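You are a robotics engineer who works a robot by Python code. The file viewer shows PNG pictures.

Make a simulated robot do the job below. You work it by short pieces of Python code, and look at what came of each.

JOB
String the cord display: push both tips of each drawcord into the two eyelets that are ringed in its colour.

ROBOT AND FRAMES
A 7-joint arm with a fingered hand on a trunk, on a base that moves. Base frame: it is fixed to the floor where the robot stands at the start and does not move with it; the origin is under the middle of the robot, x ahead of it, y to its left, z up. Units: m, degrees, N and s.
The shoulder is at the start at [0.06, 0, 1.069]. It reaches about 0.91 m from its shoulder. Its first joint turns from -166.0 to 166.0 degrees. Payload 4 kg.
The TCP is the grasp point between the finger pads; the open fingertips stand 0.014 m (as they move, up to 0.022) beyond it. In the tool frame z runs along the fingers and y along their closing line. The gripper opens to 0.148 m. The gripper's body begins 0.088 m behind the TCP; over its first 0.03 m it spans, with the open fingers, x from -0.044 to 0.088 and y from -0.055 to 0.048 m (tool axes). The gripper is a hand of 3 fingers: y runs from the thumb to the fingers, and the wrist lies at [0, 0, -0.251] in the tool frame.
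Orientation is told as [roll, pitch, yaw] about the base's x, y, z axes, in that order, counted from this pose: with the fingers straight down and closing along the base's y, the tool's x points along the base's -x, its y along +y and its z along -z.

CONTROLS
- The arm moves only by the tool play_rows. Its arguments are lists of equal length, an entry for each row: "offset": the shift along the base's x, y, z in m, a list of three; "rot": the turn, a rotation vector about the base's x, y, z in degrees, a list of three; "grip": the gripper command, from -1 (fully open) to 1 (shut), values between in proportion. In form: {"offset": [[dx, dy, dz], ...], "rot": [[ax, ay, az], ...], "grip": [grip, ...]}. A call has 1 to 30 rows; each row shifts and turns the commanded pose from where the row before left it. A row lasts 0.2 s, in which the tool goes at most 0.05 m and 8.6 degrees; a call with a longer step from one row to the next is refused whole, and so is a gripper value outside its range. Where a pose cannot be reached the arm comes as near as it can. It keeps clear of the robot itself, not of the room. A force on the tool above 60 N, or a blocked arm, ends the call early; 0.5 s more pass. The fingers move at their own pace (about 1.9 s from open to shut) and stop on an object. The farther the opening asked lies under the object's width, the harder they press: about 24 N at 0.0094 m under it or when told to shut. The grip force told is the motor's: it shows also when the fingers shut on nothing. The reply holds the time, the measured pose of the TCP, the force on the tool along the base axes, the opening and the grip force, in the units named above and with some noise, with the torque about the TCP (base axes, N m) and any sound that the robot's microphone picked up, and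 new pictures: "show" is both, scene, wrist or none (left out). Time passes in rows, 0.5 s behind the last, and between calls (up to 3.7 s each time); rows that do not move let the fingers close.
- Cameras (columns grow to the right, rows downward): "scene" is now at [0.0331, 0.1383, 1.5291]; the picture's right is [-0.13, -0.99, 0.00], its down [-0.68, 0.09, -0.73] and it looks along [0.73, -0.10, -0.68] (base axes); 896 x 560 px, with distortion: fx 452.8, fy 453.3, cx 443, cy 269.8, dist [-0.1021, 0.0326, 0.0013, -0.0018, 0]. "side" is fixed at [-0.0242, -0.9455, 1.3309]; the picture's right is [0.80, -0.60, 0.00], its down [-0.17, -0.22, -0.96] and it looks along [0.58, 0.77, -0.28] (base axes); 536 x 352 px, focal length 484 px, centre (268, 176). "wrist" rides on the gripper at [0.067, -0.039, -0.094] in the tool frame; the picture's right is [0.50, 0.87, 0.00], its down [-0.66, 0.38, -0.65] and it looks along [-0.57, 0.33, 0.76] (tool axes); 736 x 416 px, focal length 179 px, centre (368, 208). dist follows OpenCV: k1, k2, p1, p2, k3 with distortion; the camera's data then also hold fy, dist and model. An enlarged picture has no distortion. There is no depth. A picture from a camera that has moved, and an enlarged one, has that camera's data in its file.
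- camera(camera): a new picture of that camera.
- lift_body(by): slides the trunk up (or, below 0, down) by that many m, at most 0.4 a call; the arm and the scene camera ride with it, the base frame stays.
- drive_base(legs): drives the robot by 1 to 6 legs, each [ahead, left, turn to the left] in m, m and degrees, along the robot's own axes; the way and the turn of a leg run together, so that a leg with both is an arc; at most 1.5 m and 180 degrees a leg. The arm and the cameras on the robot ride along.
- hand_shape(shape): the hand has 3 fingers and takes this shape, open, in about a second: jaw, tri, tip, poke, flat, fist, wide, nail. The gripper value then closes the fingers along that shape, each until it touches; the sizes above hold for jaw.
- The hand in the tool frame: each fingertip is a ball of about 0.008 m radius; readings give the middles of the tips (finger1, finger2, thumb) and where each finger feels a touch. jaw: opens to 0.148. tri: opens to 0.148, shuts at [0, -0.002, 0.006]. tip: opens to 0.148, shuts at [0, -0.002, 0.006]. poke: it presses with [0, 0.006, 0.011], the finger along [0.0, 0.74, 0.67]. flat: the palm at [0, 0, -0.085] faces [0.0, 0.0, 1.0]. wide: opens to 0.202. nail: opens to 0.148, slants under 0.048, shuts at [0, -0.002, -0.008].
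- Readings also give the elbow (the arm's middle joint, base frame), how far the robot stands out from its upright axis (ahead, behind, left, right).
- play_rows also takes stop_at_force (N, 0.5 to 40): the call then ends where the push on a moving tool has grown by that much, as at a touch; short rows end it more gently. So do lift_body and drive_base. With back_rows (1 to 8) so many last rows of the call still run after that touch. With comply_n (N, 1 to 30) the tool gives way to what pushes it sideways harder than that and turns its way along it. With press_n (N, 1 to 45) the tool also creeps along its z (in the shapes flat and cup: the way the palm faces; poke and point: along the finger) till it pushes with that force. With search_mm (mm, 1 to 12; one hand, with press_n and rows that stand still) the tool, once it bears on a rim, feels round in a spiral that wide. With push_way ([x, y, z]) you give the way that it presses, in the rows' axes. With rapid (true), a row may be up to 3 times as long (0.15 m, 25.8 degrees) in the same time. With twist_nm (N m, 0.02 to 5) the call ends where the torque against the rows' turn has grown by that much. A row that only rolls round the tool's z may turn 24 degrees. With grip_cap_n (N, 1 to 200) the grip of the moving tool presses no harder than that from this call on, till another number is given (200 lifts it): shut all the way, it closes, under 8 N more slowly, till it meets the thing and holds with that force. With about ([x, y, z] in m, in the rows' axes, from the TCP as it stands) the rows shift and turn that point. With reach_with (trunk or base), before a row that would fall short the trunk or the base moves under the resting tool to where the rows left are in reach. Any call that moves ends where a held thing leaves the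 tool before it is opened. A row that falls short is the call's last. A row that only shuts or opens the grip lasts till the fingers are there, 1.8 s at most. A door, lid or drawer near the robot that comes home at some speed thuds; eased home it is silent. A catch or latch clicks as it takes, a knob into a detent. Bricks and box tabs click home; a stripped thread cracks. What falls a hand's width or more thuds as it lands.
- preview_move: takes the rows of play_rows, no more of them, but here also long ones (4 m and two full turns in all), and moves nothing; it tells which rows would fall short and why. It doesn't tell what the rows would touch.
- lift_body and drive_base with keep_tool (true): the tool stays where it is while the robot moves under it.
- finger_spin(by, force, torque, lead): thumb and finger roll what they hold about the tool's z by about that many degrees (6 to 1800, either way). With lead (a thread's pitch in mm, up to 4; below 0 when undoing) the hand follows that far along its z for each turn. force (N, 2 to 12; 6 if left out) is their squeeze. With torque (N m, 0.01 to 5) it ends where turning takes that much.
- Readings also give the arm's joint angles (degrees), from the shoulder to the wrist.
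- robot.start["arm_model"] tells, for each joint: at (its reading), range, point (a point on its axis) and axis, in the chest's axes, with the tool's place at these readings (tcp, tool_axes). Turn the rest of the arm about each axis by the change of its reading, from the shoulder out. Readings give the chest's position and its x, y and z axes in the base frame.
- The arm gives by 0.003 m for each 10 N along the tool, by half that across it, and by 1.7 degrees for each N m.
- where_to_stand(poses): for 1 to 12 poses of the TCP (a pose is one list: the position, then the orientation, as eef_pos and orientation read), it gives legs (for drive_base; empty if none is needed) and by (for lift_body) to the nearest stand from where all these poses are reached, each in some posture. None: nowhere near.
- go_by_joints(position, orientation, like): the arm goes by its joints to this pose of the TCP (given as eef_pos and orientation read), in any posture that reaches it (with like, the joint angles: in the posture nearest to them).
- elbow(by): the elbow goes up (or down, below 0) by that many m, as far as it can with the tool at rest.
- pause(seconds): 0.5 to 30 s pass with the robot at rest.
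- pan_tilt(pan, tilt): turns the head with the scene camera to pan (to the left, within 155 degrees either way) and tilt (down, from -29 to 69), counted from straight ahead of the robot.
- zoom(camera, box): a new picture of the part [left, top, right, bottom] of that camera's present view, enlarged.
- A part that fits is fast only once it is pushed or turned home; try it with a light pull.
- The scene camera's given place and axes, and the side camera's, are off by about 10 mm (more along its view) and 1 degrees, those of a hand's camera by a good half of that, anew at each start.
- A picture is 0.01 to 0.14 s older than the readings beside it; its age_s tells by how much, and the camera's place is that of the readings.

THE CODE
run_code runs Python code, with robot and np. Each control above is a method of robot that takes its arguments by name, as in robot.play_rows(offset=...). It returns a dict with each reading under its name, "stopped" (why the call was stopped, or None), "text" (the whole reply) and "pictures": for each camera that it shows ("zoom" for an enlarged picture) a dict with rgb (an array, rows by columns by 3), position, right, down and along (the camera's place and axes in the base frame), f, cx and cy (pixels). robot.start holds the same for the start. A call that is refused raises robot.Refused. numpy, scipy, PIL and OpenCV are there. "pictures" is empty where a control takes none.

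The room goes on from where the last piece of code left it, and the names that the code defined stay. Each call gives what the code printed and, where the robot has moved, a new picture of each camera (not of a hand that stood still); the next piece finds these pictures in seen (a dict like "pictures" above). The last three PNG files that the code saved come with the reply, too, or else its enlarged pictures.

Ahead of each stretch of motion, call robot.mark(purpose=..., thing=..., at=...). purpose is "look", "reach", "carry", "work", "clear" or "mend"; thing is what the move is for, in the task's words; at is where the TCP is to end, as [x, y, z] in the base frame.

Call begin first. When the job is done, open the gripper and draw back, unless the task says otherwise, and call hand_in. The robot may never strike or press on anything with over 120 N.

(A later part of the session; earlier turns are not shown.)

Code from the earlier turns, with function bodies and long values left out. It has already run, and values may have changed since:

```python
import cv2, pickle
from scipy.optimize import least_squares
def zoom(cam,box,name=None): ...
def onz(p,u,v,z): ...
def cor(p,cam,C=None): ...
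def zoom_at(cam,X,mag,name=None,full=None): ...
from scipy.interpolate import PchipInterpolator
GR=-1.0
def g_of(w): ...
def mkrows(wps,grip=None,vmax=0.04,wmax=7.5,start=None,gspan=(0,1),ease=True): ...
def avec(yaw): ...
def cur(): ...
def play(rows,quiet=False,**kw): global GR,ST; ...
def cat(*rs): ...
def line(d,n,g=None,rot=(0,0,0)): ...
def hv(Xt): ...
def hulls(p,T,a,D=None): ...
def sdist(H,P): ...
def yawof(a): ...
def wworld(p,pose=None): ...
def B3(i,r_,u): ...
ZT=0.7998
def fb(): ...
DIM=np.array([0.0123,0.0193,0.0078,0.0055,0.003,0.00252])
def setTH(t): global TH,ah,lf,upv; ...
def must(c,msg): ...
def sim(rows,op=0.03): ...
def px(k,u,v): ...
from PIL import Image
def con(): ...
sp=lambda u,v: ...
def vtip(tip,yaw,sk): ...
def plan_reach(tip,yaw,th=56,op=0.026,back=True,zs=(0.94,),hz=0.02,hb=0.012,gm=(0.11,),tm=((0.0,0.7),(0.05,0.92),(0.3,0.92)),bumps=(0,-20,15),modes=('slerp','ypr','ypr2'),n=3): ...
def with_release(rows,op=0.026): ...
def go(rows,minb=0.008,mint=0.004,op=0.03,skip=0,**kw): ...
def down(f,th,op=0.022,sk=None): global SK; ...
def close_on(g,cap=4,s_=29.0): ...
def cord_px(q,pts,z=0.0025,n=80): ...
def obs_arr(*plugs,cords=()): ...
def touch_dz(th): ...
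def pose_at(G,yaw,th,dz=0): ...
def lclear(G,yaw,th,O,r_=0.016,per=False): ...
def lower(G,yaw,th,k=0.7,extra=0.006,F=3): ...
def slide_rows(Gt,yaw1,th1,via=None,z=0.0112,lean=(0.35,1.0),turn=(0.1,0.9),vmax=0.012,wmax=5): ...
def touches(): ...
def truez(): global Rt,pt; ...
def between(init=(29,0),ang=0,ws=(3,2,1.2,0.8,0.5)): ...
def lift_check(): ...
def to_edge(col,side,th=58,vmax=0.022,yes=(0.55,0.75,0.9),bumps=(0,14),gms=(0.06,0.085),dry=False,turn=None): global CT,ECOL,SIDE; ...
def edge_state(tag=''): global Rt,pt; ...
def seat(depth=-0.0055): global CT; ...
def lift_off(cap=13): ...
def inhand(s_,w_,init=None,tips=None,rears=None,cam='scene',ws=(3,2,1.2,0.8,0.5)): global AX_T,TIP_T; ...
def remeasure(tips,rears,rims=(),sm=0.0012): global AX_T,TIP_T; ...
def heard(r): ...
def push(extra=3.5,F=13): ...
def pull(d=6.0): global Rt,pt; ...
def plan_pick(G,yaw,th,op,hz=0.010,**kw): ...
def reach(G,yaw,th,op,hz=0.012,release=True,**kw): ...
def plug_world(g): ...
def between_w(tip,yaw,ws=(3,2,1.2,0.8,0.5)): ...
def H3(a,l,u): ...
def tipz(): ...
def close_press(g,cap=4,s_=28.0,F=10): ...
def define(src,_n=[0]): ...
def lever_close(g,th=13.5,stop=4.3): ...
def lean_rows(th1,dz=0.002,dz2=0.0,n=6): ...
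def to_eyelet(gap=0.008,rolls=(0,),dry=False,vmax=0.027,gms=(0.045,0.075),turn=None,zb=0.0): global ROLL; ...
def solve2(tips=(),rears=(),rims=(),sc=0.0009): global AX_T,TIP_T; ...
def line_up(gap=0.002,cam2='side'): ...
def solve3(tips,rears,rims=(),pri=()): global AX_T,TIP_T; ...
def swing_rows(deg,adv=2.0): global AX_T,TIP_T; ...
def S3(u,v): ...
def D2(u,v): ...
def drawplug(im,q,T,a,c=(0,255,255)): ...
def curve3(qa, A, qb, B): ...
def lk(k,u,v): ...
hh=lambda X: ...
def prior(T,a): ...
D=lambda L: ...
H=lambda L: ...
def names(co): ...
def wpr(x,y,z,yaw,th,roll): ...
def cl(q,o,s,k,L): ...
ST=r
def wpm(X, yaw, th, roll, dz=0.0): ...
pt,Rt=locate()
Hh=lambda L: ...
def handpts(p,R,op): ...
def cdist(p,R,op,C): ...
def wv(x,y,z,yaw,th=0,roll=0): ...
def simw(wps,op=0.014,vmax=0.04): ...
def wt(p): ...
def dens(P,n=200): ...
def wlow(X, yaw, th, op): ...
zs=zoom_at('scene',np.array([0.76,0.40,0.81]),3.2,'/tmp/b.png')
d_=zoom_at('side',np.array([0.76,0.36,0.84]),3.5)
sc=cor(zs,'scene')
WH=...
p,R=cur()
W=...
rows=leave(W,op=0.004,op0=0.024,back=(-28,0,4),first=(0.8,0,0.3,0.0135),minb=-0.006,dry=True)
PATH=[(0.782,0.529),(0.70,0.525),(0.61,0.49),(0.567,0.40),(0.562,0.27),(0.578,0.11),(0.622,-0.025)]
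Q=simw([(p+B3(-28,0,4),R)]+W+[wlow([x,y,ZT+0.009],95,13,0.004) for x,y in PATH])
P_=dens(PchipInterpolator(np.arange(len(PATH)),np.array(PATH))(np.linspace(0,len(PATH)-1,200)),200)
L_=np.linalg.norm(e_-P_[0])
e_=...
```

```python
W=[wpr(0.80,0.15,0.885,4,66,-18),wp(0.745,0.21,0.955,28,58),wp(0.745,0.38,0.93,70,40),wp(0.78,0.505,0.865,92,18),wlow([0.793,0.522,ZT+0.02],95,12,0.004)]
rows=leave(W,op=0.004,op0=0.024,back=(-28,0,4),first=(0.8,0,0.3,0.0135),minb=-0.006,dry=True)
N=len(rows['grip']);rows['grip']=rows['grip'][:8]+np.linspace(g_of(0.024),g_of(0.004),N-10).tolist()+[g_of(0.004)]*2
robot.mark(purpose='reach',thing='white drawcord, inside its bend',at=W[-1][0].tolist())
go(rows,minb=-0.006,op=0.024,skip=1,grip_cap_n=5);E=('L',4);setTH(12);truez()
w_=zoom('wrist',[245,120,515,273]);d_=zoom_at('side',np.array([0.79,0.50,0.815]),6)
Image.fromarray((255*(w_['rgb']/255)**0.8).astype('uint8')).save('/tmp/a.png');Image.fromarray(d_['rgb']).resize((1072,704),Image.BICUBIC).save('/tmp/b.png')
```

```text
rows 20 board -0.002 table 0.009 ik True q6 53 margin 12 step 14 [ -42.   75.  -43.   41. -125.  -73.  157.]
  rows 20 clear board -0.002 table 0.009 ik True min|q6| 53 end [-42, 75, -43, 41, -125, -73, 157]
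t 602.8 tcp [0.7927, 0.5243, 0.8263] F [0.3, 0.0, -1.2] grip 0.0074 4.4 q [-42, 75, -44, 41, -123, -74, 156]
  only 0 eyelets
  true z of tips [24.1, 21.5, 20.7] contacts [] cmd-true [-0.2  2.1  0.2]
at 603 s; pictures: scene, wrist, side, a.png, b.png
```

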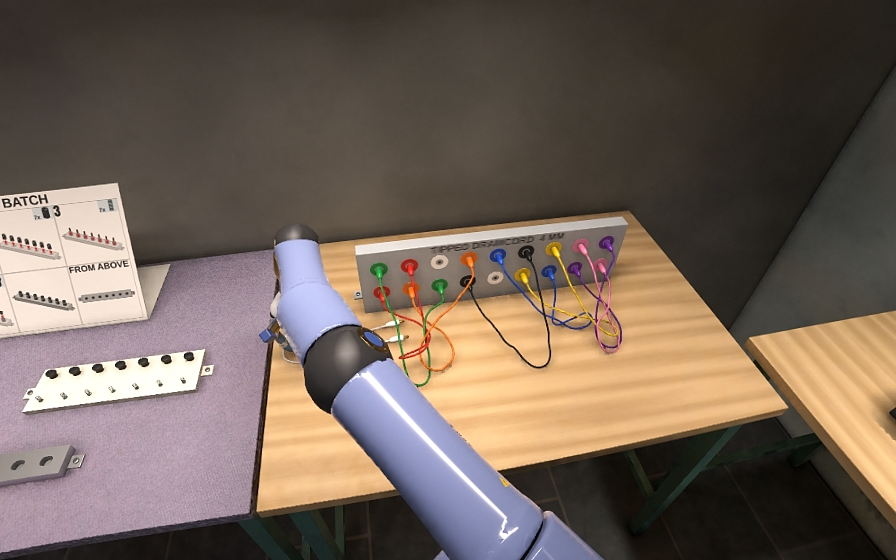

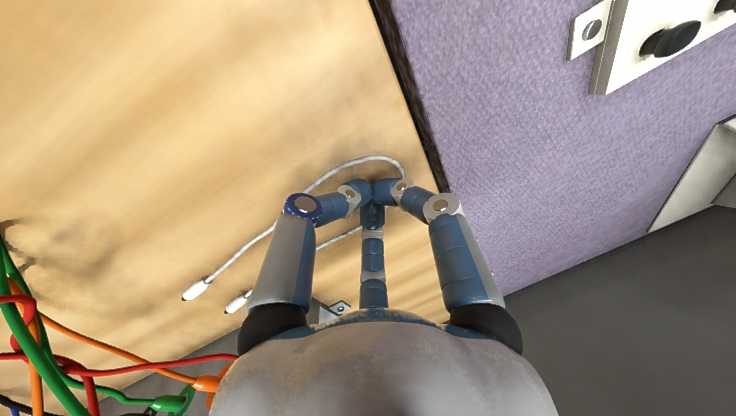

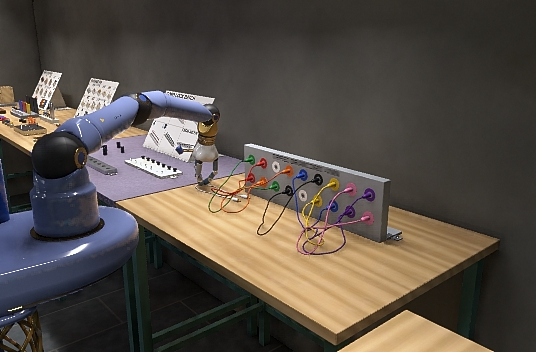

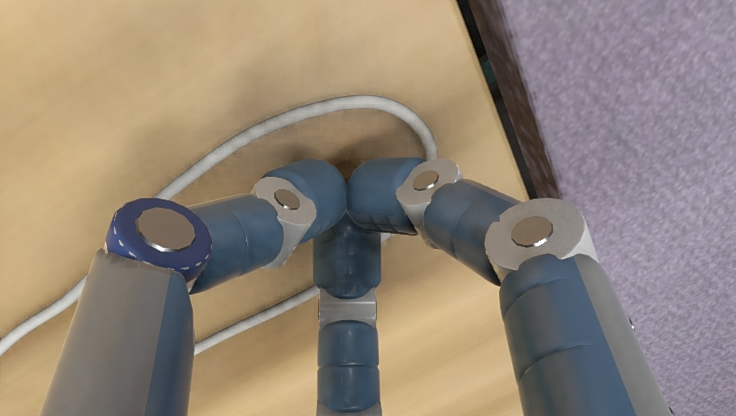

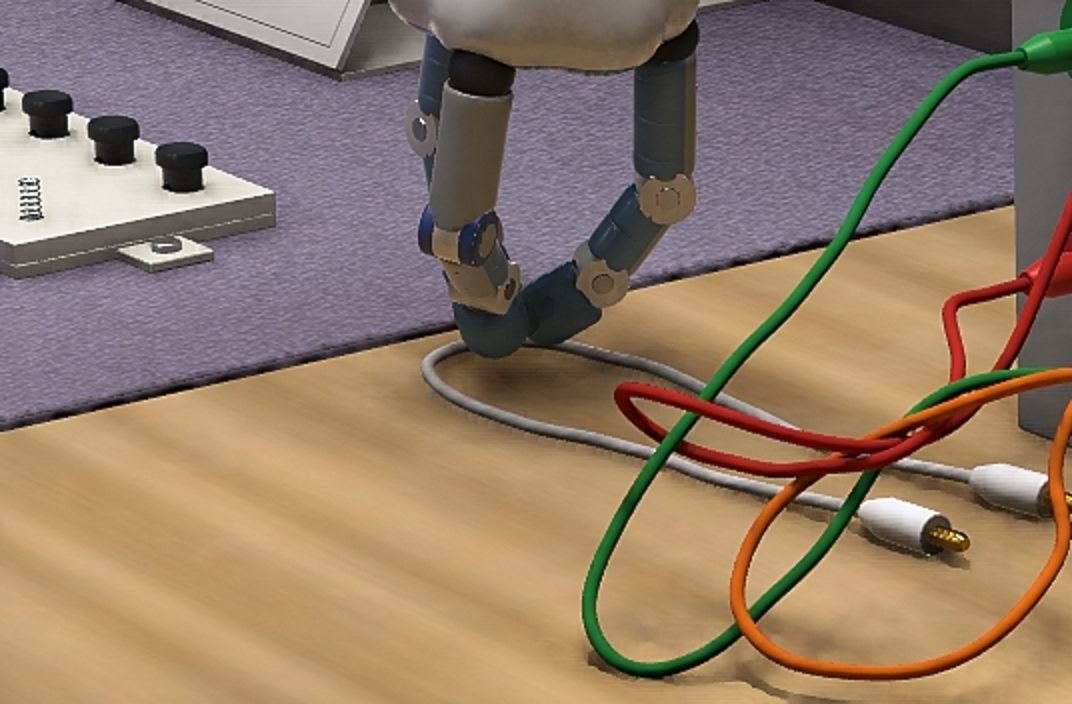

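```python
robot.mark(purpose='carry',thing='white drawcord, out from under the other cords',at=[0.60,0.525,0.815])
r=play(line([-0.002,0.004,-0.0128],3),stop_at_force=1.5,grip_cap_n=5);print(fb());con()
p,R=cur();rows=mkrows([(np.array([0.70,0.535,p[2]]),R),(np.array([0.605,0.525,p[2]]),R)],vmax=0.022)
print(robot.preview_move(**rows)['text'][:80])
r=play(rows,press_n=1.5);con();print(fb())
w_=zoom('wrist',[245,120,515,273]);d_=zoom_at('side',np.array([0.70,0.42,0.815]),3.5)
Image.fromarray((255*(w_['rgb']/255)**0.8).astype('uint8')).save('/tmp/a.png');Image.fromarray(d_['rgb']).resize((1072,704),Image.BICUBIC).save('/tmp/b.png')
```

```text
t 604.2 tcp [0.7913, 0.5277, 0.8162] F [-0.3, -0.5, 1.0] grip 0.0045 0.0 q [-42, 76, -44, 40, -123, -73, 157] stopped in row 3: the force on the tool changed by as much as was asked; the commanded pose now lies on the ro
cmd [0.7905 0.5288 0.8165]
[-0.3  0.5  1. ]
  centres [[17.1, -0.1, 3.8], [3.7, -8.4, 1.5], [2.9, 8.7, 1.1]] contacts [[2.5, -5.0, -8.3], [0.8, 6.3, -10.4]]
every row is in reach
fingertips at the last pose, as now bent (base frame): [[0
t 606.6 tcp [0.6051, 0.5246, 0.8146] F [0.7, 0.4, 0.3] grip 0.0042 0.0 q [-70, 52, -44, 98, -118, -50, 141]
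cmd [0.605  0.5248 0.8153]
  centres [[17.1, -0.1, 3.8], [3.7, -8.4, 1.5], [3.0, 8.1, 0.7]] contacts []
[ 0.7 -0.4  0.3]
at 607 s; pictures: scene, wrist, side, a.png, b.png
```

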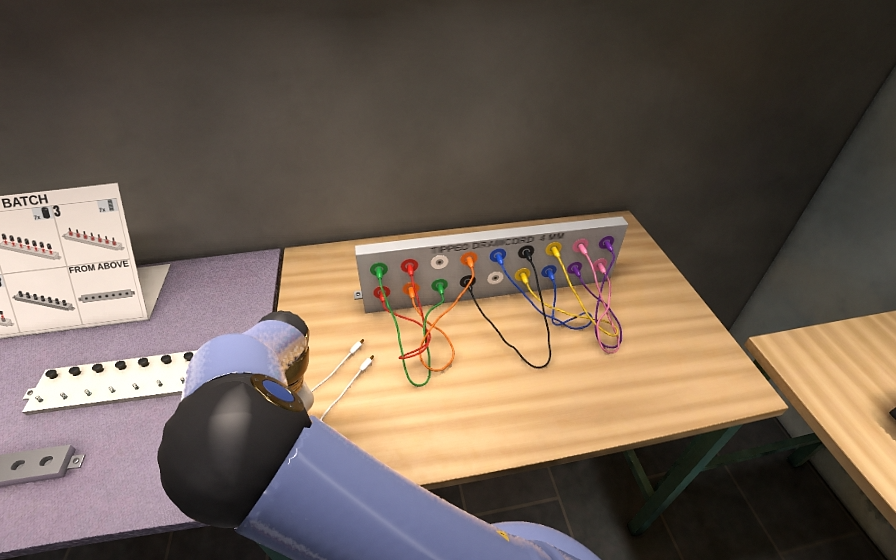

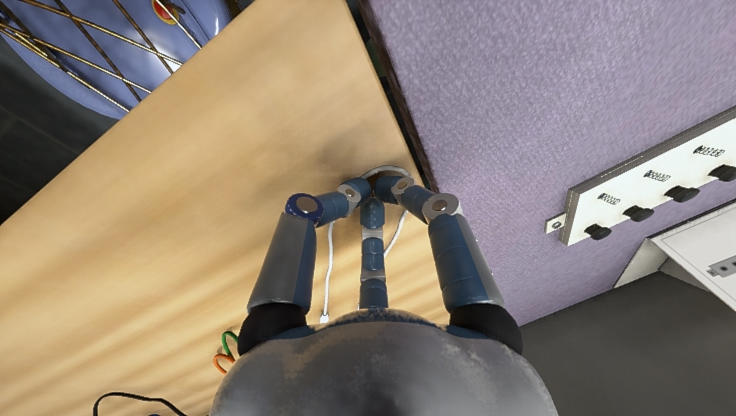

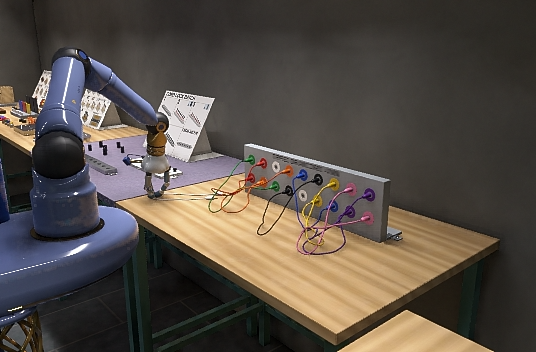

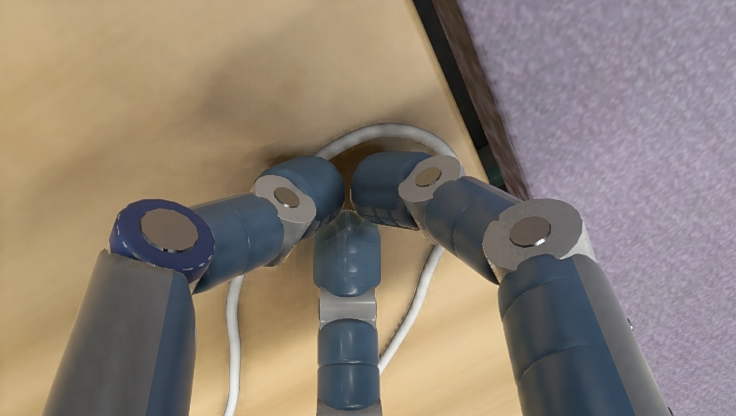

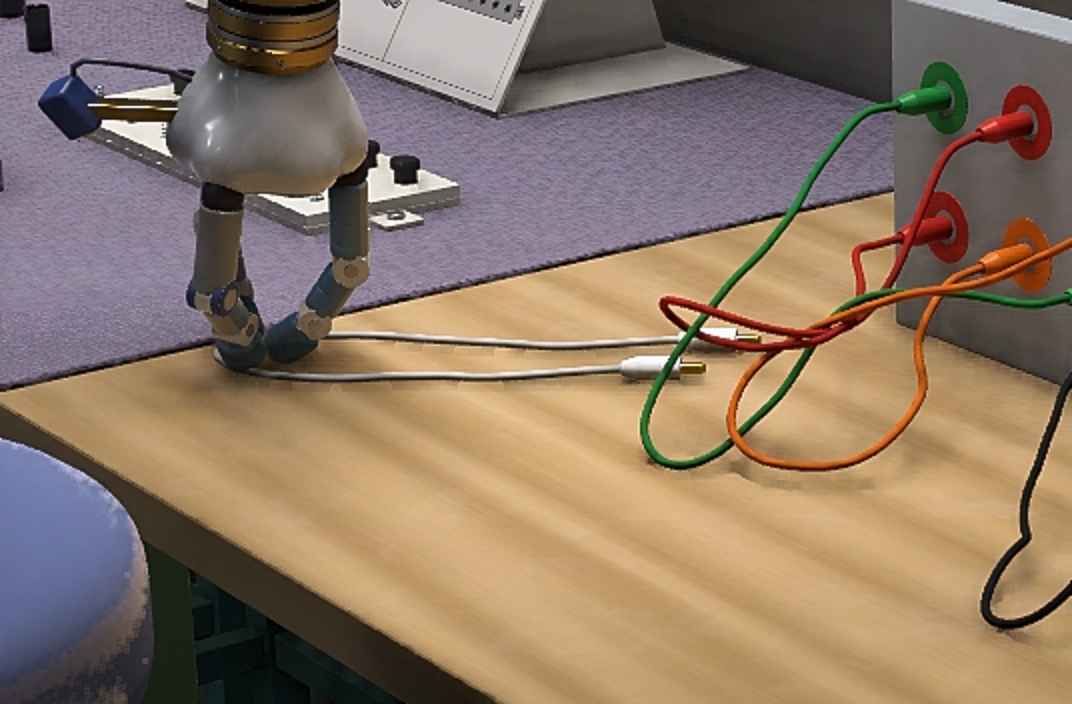

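```python
p,R=cur();z_=p[2]-0.0004
rows=mkrows([(np.array([x,y,z_]),R) for x,y in[(0.555,0.50),(0.535,0.43),(0.535,0.32),(0.548,0.19)]],vmax=0.024)
pv=robot.preview_move(**rows);print(pv['text'][:400]);o,Q=sim(rows,0.004);print(Q[::3].round().astype(int),o[:,2].all())
print(ST['text'])
```

```text
every row is in reach
fingertips at the last pose, as now bent (base frame): [[0.547, 0.201, 0.812], [0.557, 0.187, 0.809], [0.54, 0.185, 0.809]]
[[ -70   52  -44   98 -118  -50  141]
 [ -75   46  -43  112 -115  -44  135]
 [ -72   40  -43  124 -112  -40  123]
 [ -64   37  -45  131 -110  -39  110]
 [ -56   36  -47  136 -109  -40   97]
 [ -45   37  -49  136 -111  -43   85]] True
t: 606.6
eef_pos: [0.6051, 0.5246, 0.8146]
orientation: [6.0, 10.5, -54.6]
wrist_force: [0.7, 0.4, 0.3]
torque: [0.02, 0.02, -0.01]
grip_width: 0.0042
grip_force: 0.0
shape: jaw
fingertips: [[0.0081, 0.0048, 0.0056], [-0.0078, 0.0052, 0.0051], [-0.0003, -0.0095, 0.0057]]
joint angles: [-70.0, 52.5, -43.9, 98.1, -117.7, -50.4, 140.8]
elbow: [0.3508, 0.4198, 1.2534]
joints allow a turn about the tool's z of: [30.0, -340.0]
trunk travel left (down, up): [-0.504, 0.086]
robot x, y, heading: [0.1773, 0.1556, 0.7]
stands out: [0.488, 0.343, 0.405, 0.293]
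chest position: [0.175, 0.1594, 1.0692]
chest axes: [[0.9999, 0.0129, 0.0001], [-0.0129, 0.9999, -0.0001], [-0.0001, 0.0001, 1.0]]
head pan, tilt: [-7.7, 42.9]
at 607 s; pictures: scene, wrist, side
```

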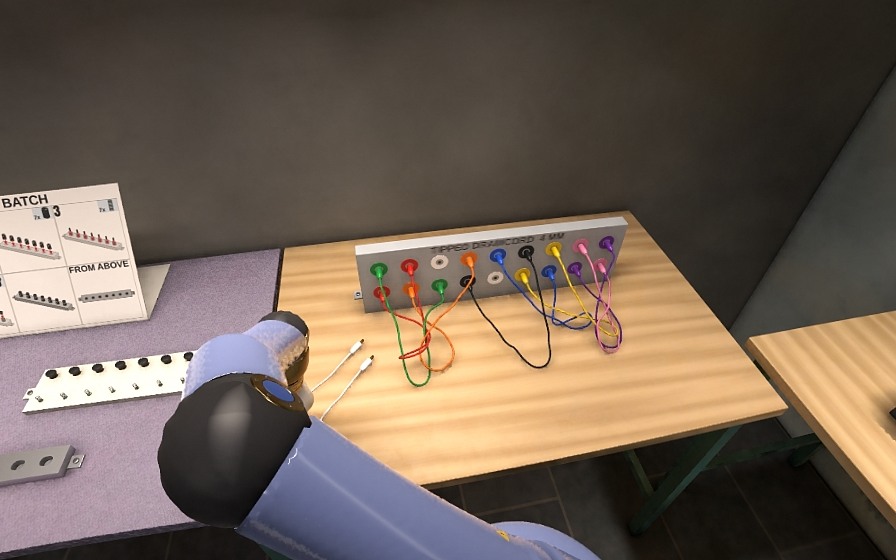

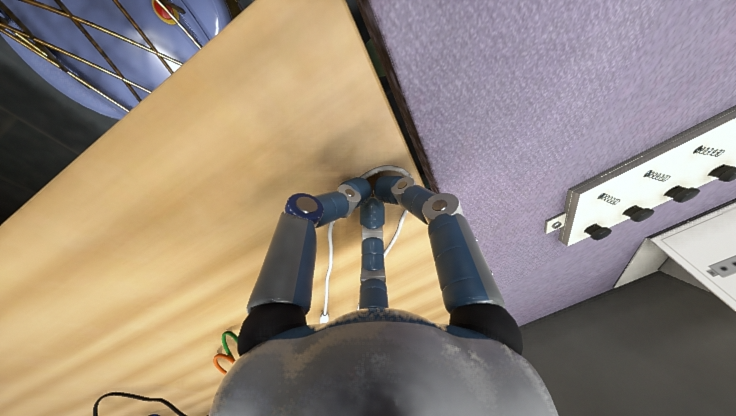

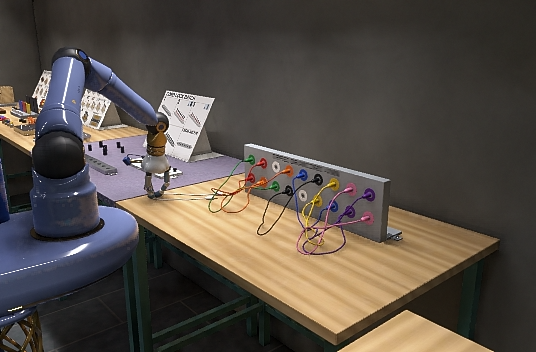

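```python
rows=mkrows([(np.array([x,y,z_]),R) for x,y in[(0.555,0.512),(0.53,0.46),(0.532,0.33),(0.548,0.19)]],vmax=0.024)
must('every row is in reach' in robot.preview_move(**rows)['text'],'reach')
robot.mark(purpose='carry',thing='white drawcord, to the free front of the table',at=[0.548,0.19,0.815])
r=play(rows,press_n=1.5);con();print(fb())
w_=zoom('wrist',[245,120,515,273]);d_=zoom_at('side',np.array([0.63,0.28,0.815]),3.2)
Image.fromarray((255*(w_['rgb']/255)**0.8).astype('uint8')).save('/tmp/a.png');Image.fromarray(d_['rgb']).resize((1072,704),Image.BICUBIC).save('/tmp/b.png')
```

```text
t 610.6 tcp [0.5478, 0.1924, 0.8162] F [-0.5, 7.5, 21.6] grip 0.0035 0.1 q [-40, 37, -50, 135, -113, -44, 82]
cmd [0.548  0.1908 0.8103]
  centres [[17.1, -0.1, 3.8], [1.6, -8.0, 0.5], [3.0, 8.1, 0.7]] contacts [[0.2, -3.9, -10.1], [0.4, 7.3, -9.7]]
[-0.  -7.5 21.6]
at 611 s; pictures: scene, wrist, side, a.png, b.png
```

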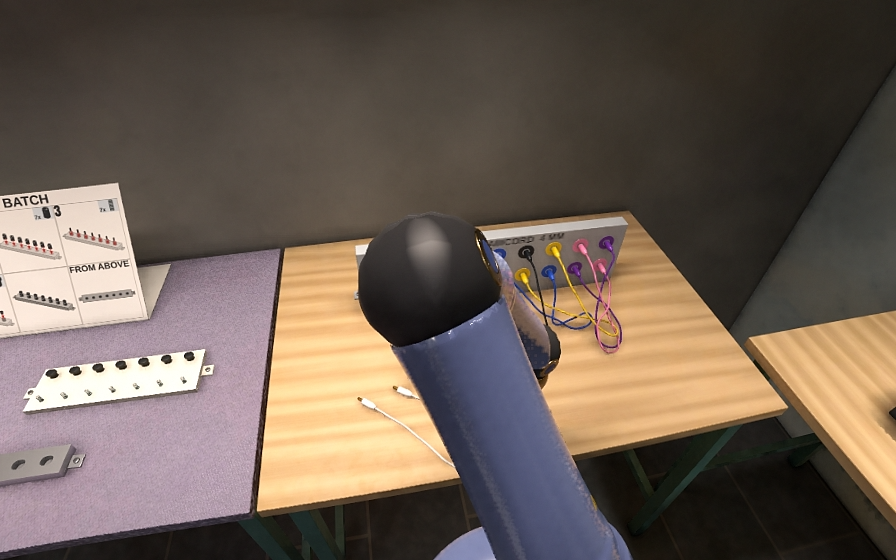

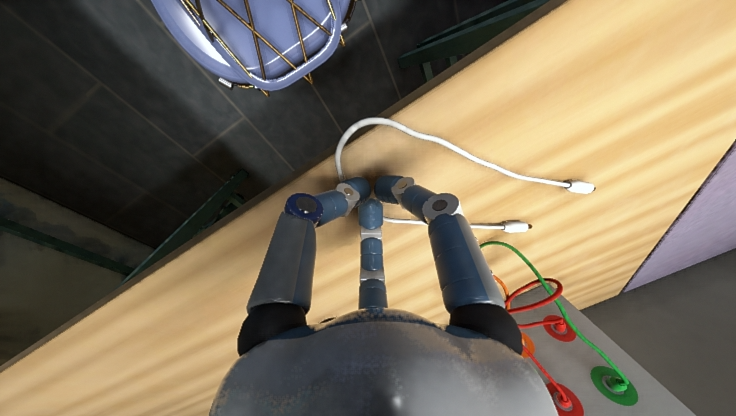

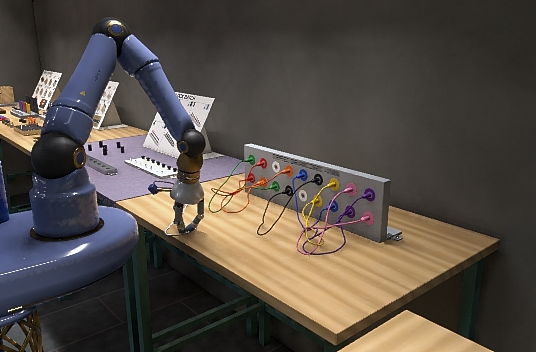

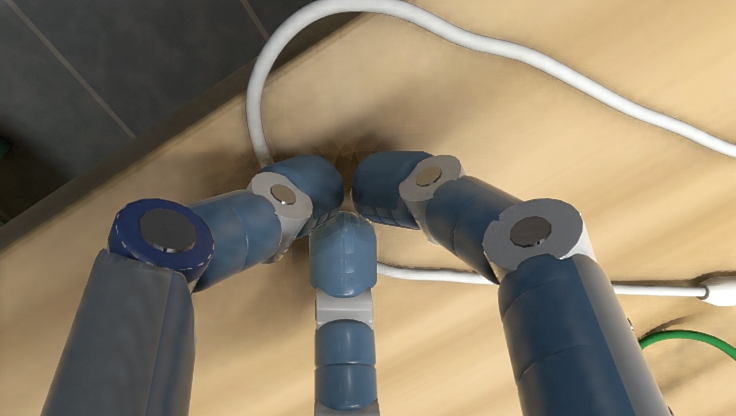

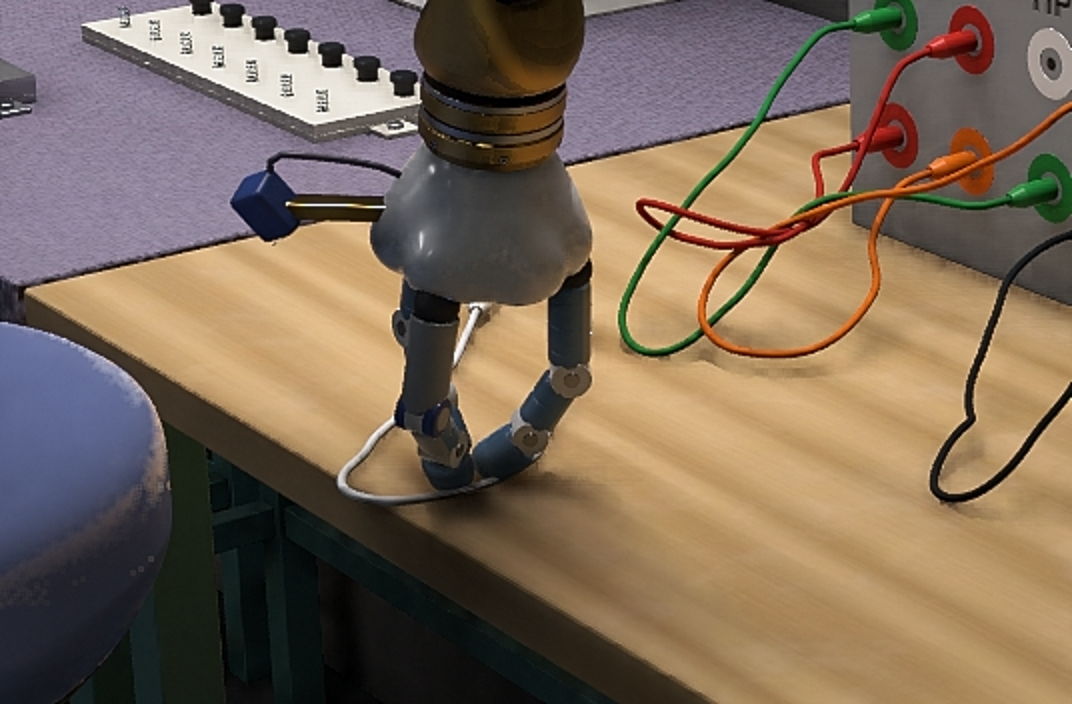

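```python
p,R=cur();z_=p[2]+0.0051
rows=cat(line([0,0.001,0.0051],1),mkrows([(np.array([x,y,z_]),R) for x,y in[(0.582,0.09),(0.632,-0.025)]],vmax=0.024,start=(p+[0,0.001,0.0051],R)))
must('every row is in reach' in robot.preview_move(**rows)['text'],'reach')
robot.mark(purpose='carry',thing='white drawcord, to the free front of the table',at=[0.632,-0.025,0.815])
r=play(rows);con();print(fb())
zs=zoom_at('scene',np.array([0.64,0.15,0.805]),3.2,'/tmp/a.png');d_=zoom_at('side',np.array([0.63,0.12,0.815]),3.2)
Image.fromarray(d_['rgb']).resize((1072,704),Image.BICUBIC).save('/tmp/b.png')
```

```text
t 613.7 tcp [0.6331, -0.0265, 0.8178] F [0.6, 1.6, 4.7] grip 0.0049 0.0 q [-6, 54, -51, 103, -122, -63, 72]
  centres [[17.1, -0.1, 3.8], [3.1, -9.8, -0.5], [2.7, 9.4, 0.1]] contacts [[-0.3, 8.4, -9.9]]
[ 0.7 -1.6  4.7]
at 614 s; pictures: scene, wrist, side, a.png, b.png
```

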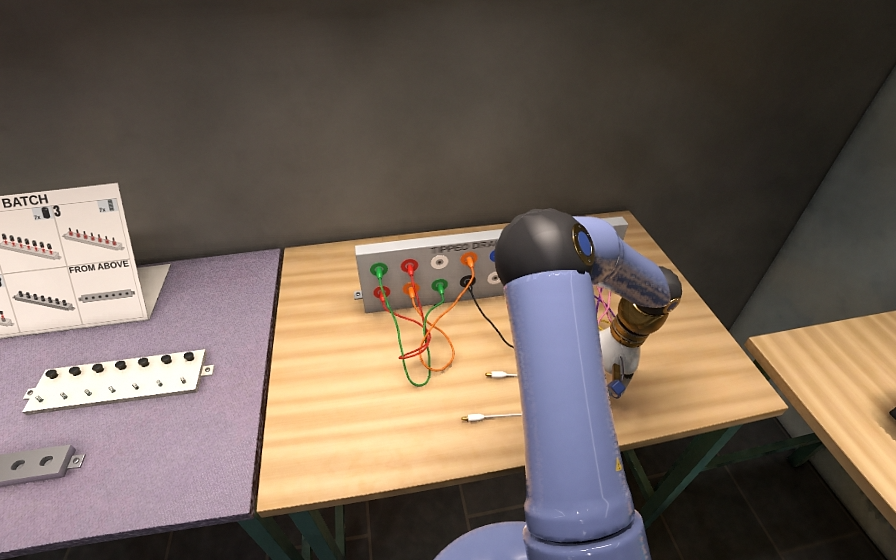

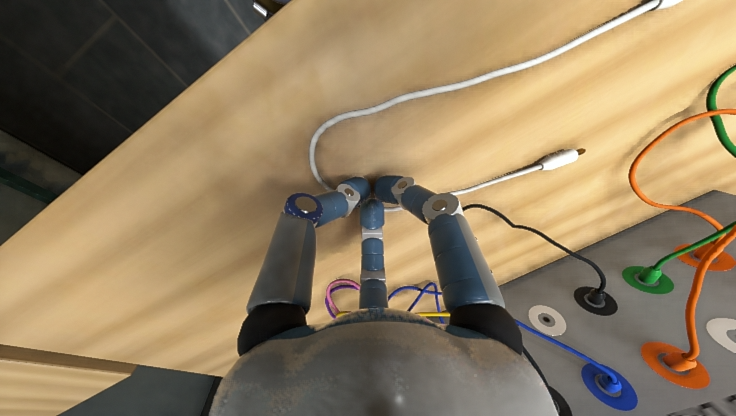

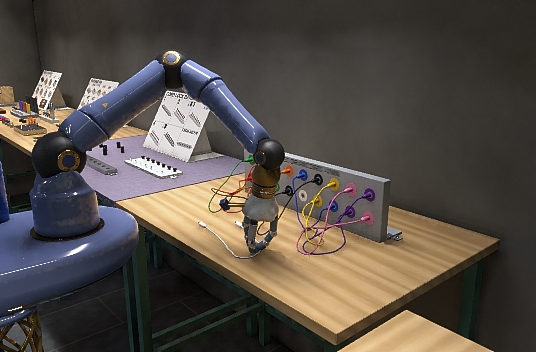

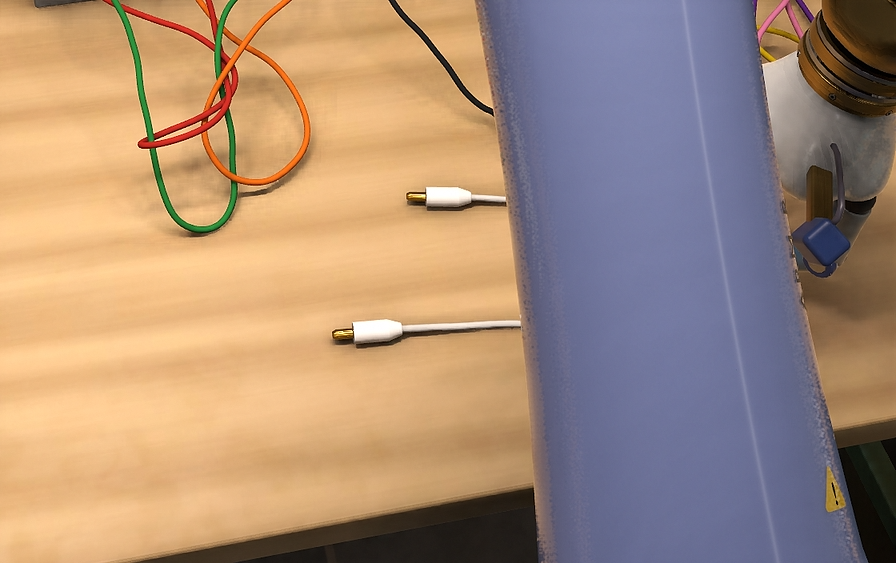

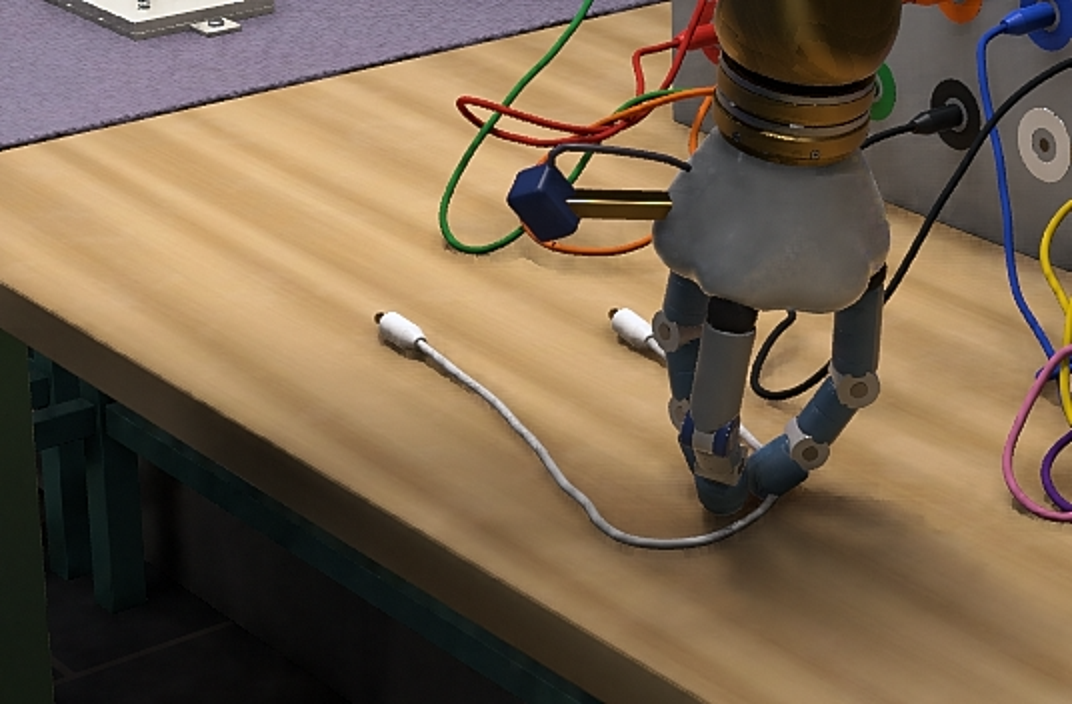

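```python
sc=cor(zs,'scene')
T1=onz(sc,406,198,ZT+0.0056);R1=onz(sc,472,198,ZT+0.0056);T2=onz(sc,332,336,ZT+0.0056);R2=onz(sc,403,329,ZT+0.0056);print(T1,yawof(T1-R1),np.linalg.norm(T1-R1),T2,yawof(T2-R2))
yw=yawof(T1-R1);G_=T1-0.0305*avec(yw);p,R=cur()
W=[(p+[-0.002,0.007,0.006],R),(p+[0.004,0.03,0.028],R),wp(G_[0]-0.008,G_[1]-0.04,ZT+0.04,yw,13.5),wp(G_[0],G_[1],ZT+0.021,yw,13.5)]
robot.mark(purpose='reach',thing='white drawcord tip',at=W[-1][0].tolist())
rows=mkrows(W,vmax=0.03,wmax=8);N=len(rows['grip']);rows['grip']=[GR]*2+[g_of(0.019)]*(N-2)
go(rows,minb=0.01,mint=-0.004,op=0.019,grip_cap_n=5);setTH(13.5);truez()
g=fit_below(T1,yw,gamma=1.0)
```

```text
[0.6938 0.1594 0.8054] 83.14766428949778 0.04100594362116451 [0.6069 0.2191 0.8054] 89.24853211305933
  rows 8 clear board 0.133 table 0.008 ik True min|q6| 60 end [-26, 51, -51, 106, -116, -60, 100]
t 615.9 tcp [0.6923, 0.1354, 0.8288] F [-0.5, 0.4, 0.2] grip 0.0188 0.0 q [-26, 51, -51, 105, -117, -60, 101]
  true z of tips [27.5, 21.2, 21.2] contacts [] cmd-true [-1.1  0.9 -0.5]
tip [ 36.7   4.9 -15.9] at 27 [ 10.6  -1.9 -15.9] yaw 14.6 pitch -0.0 26 19
at 616 s; pictures: scene, wrist, side, a.png
```

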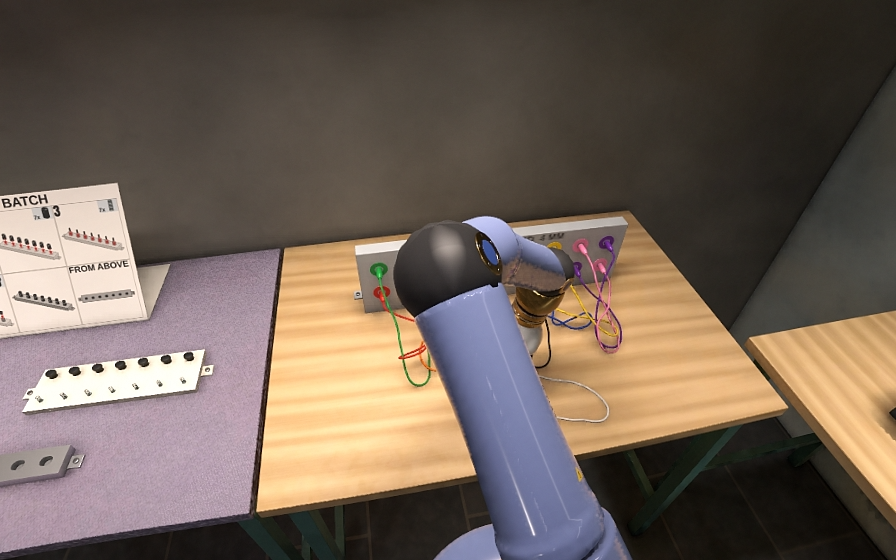

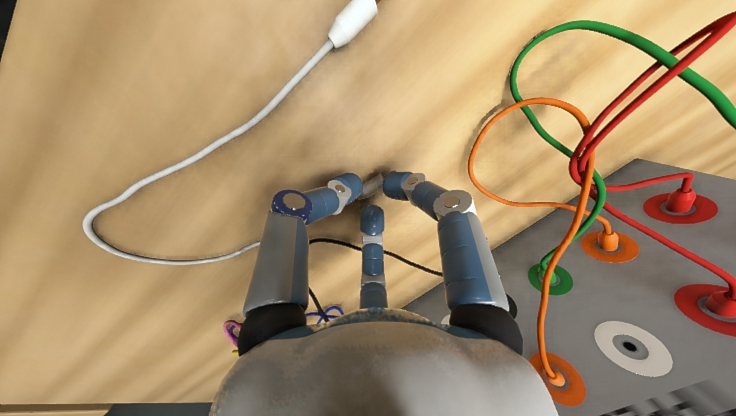

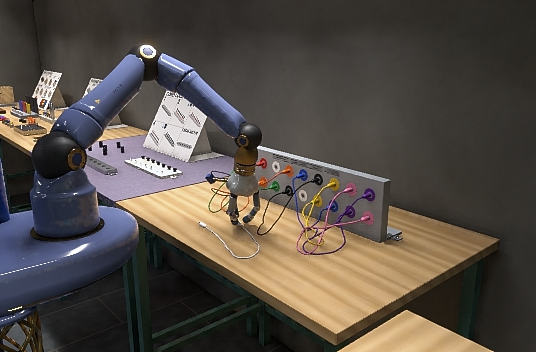

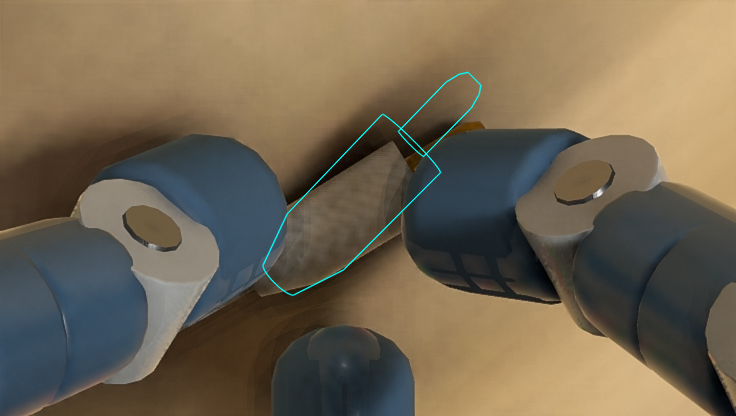

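```python
def flatfit(S,P,T0,yaw):
    q=wworld(w_,(pt,Rt));D=DIM*np.array([1,1.02,1.02,1.05,1.05,1])
    def un(x):return np.r_[x[:2]/1000,ZT+0.0056],avec(x[2])
    def res(x):
        T,a=un(x);h_=hulls(q,T,a,D);return np.r_[sdist(h_[0],np.array(S,float))[0],sdist(h_[1],np.array(P,float))[0]]
    s=least_squares(res,np.r_[T0[:2]*1000,yaw],loss='soft_l1',f_scale=2);T,a=un(s.x);print('  tip',T.round(4),'yaw %.1f'%s.x[2],'hand',hv(Rt.T@(T-pt)),'res',s.fun.round(1))
    im=(255*(w_['rgb']/255)**0.7).astype('uint8').copy()
    for h_ in hulls(q,T,a,D)[:2]:cv2.polylines(im,[np.round(h_).astype(np.int32).reshape(-1,1,2)],True,(0,255,255),1)
    Image.fromarray(im).save('/tmp/a.png');return dict(T=Rt.T@(T-pt),a=Rt.T@a)
g=flatfit([(295,201),(340,175),(388,145),(399,148),(406,160),(300,286),(350,262),(398,238)],[(418,151),(445,133),(470,122),(483,126)],T1,yw)
```

```text
tip [0.6982 0.1626 0.8054] yaw 82.2 hand [ 35.1  -3.  -15.8] res [-0.8 -2.8 -3.   0.8  0.4 -2.5 -2.2  2.5  1.1  2.   0.6 -3.7]
at 616 s; pictures: a.png
```

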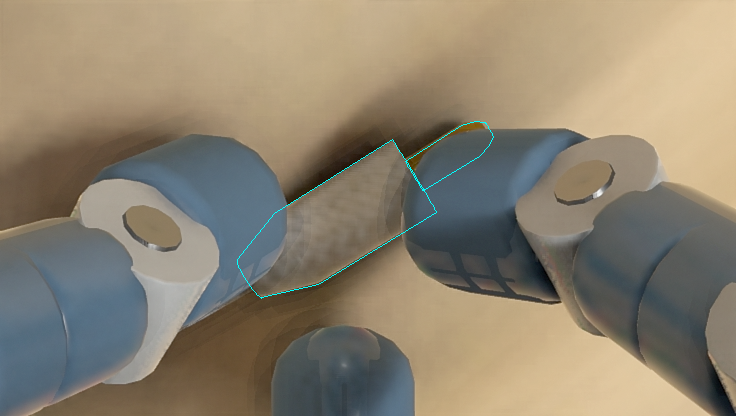

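```python
lever_close(g);print(fb())
```

```text
shift [ 3.3  5.6 -5.8] turn -0.9 height 21.3
t 617.9 tcp [0.6968, 0.1416, 0.8163] F [0.7, 1.9, 5.6] grip 0.0184 4.5 q [-26, 53, -50, 105, -115, -59, 101]
  centres [[24.3, -0.4, 6.0], [0.7, -11.7, 0.4], [0.4, 13.2, 1.5]] contacts [[24.6, 0.6, -3.4], [0.6, -5.7, 1.0], [-0.8, 9.2, -2.6]]
  true z of tips [14.9, 9.1, 10.4] contacts [5.5, 9.7, 6.3] cmd-true [-1.2 -0.2 -2.4]
[-0.1 -1.8  5. ]
at 618 s; pictures: scene, wrist, side, a.png
```

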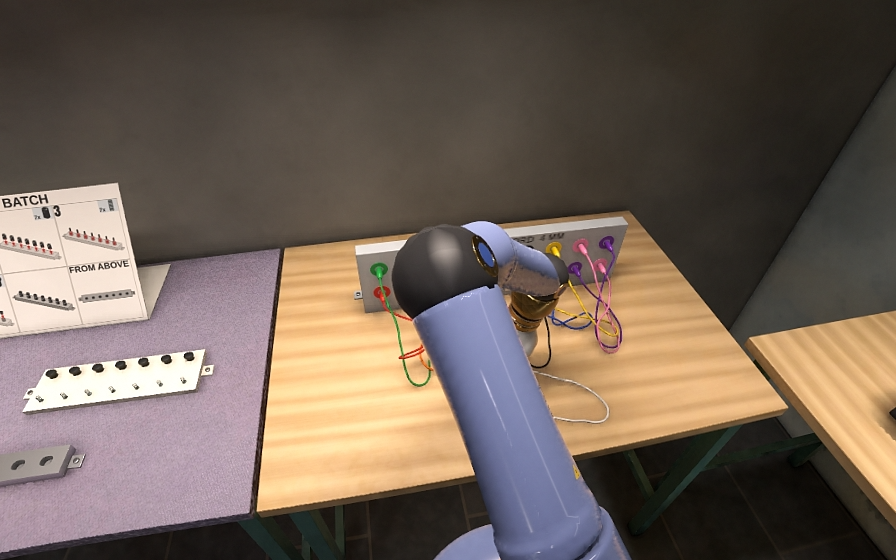

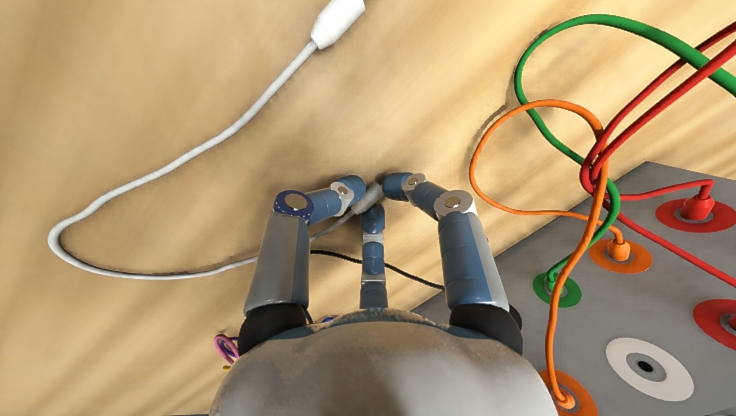

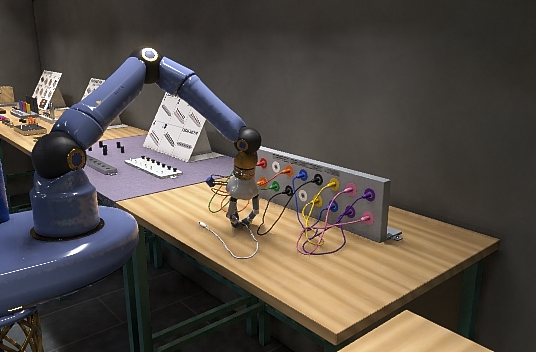

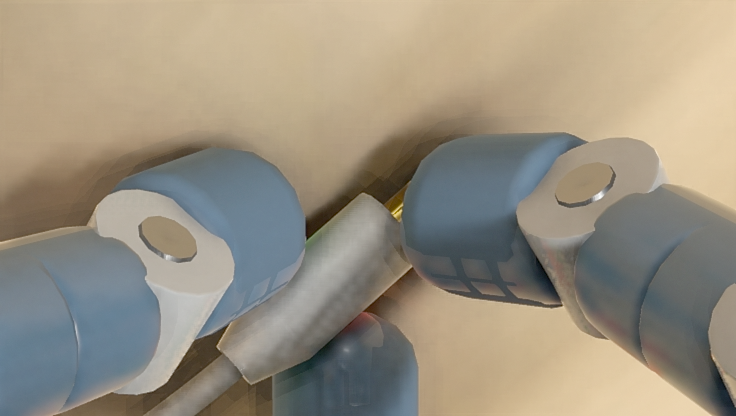

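```python
lean_up(50,-14,z0=0.0035)
zs=zoom_at('scene',np.array([0.82,0.09,0.86]),5,'/tmp/b.png');d_=zoom_at('side',np.array([0.83,0.08,0.86]),4.5)
Image.fromarray(d_['rgb']).resize((1072,704),Image.BICUBIC).save('/tmp/c.png')
```

```text
rows 7 clear board 0.130 table -0.003 ik True min|q6| 61 end [1, 55, -35, 108, -94, -79, 82]
t 619.8 tcp [0.6963, 0.1353, 0.8225] F [0.3, -0.6, -0.1] grip 0.0173 3.2 q [1, 55, -34, 108, -95, -79, 83]
  centres [[11.6, -0.1, 16.3], [0.4, -11.7, 0.7], [-0.2, 11.8, 1.4]] contacts [[-0.2, -6.1, -0.0], [0.4, 6.5, 0.7]]
  true z of tips [29.5, 13.9, 14.6] contacts [13.1, 13.8] cmd-true [-1.5  1.1 -1.7]
at 620 s; pictures: scene, wrist, side, a.png, b.png, c.png
```

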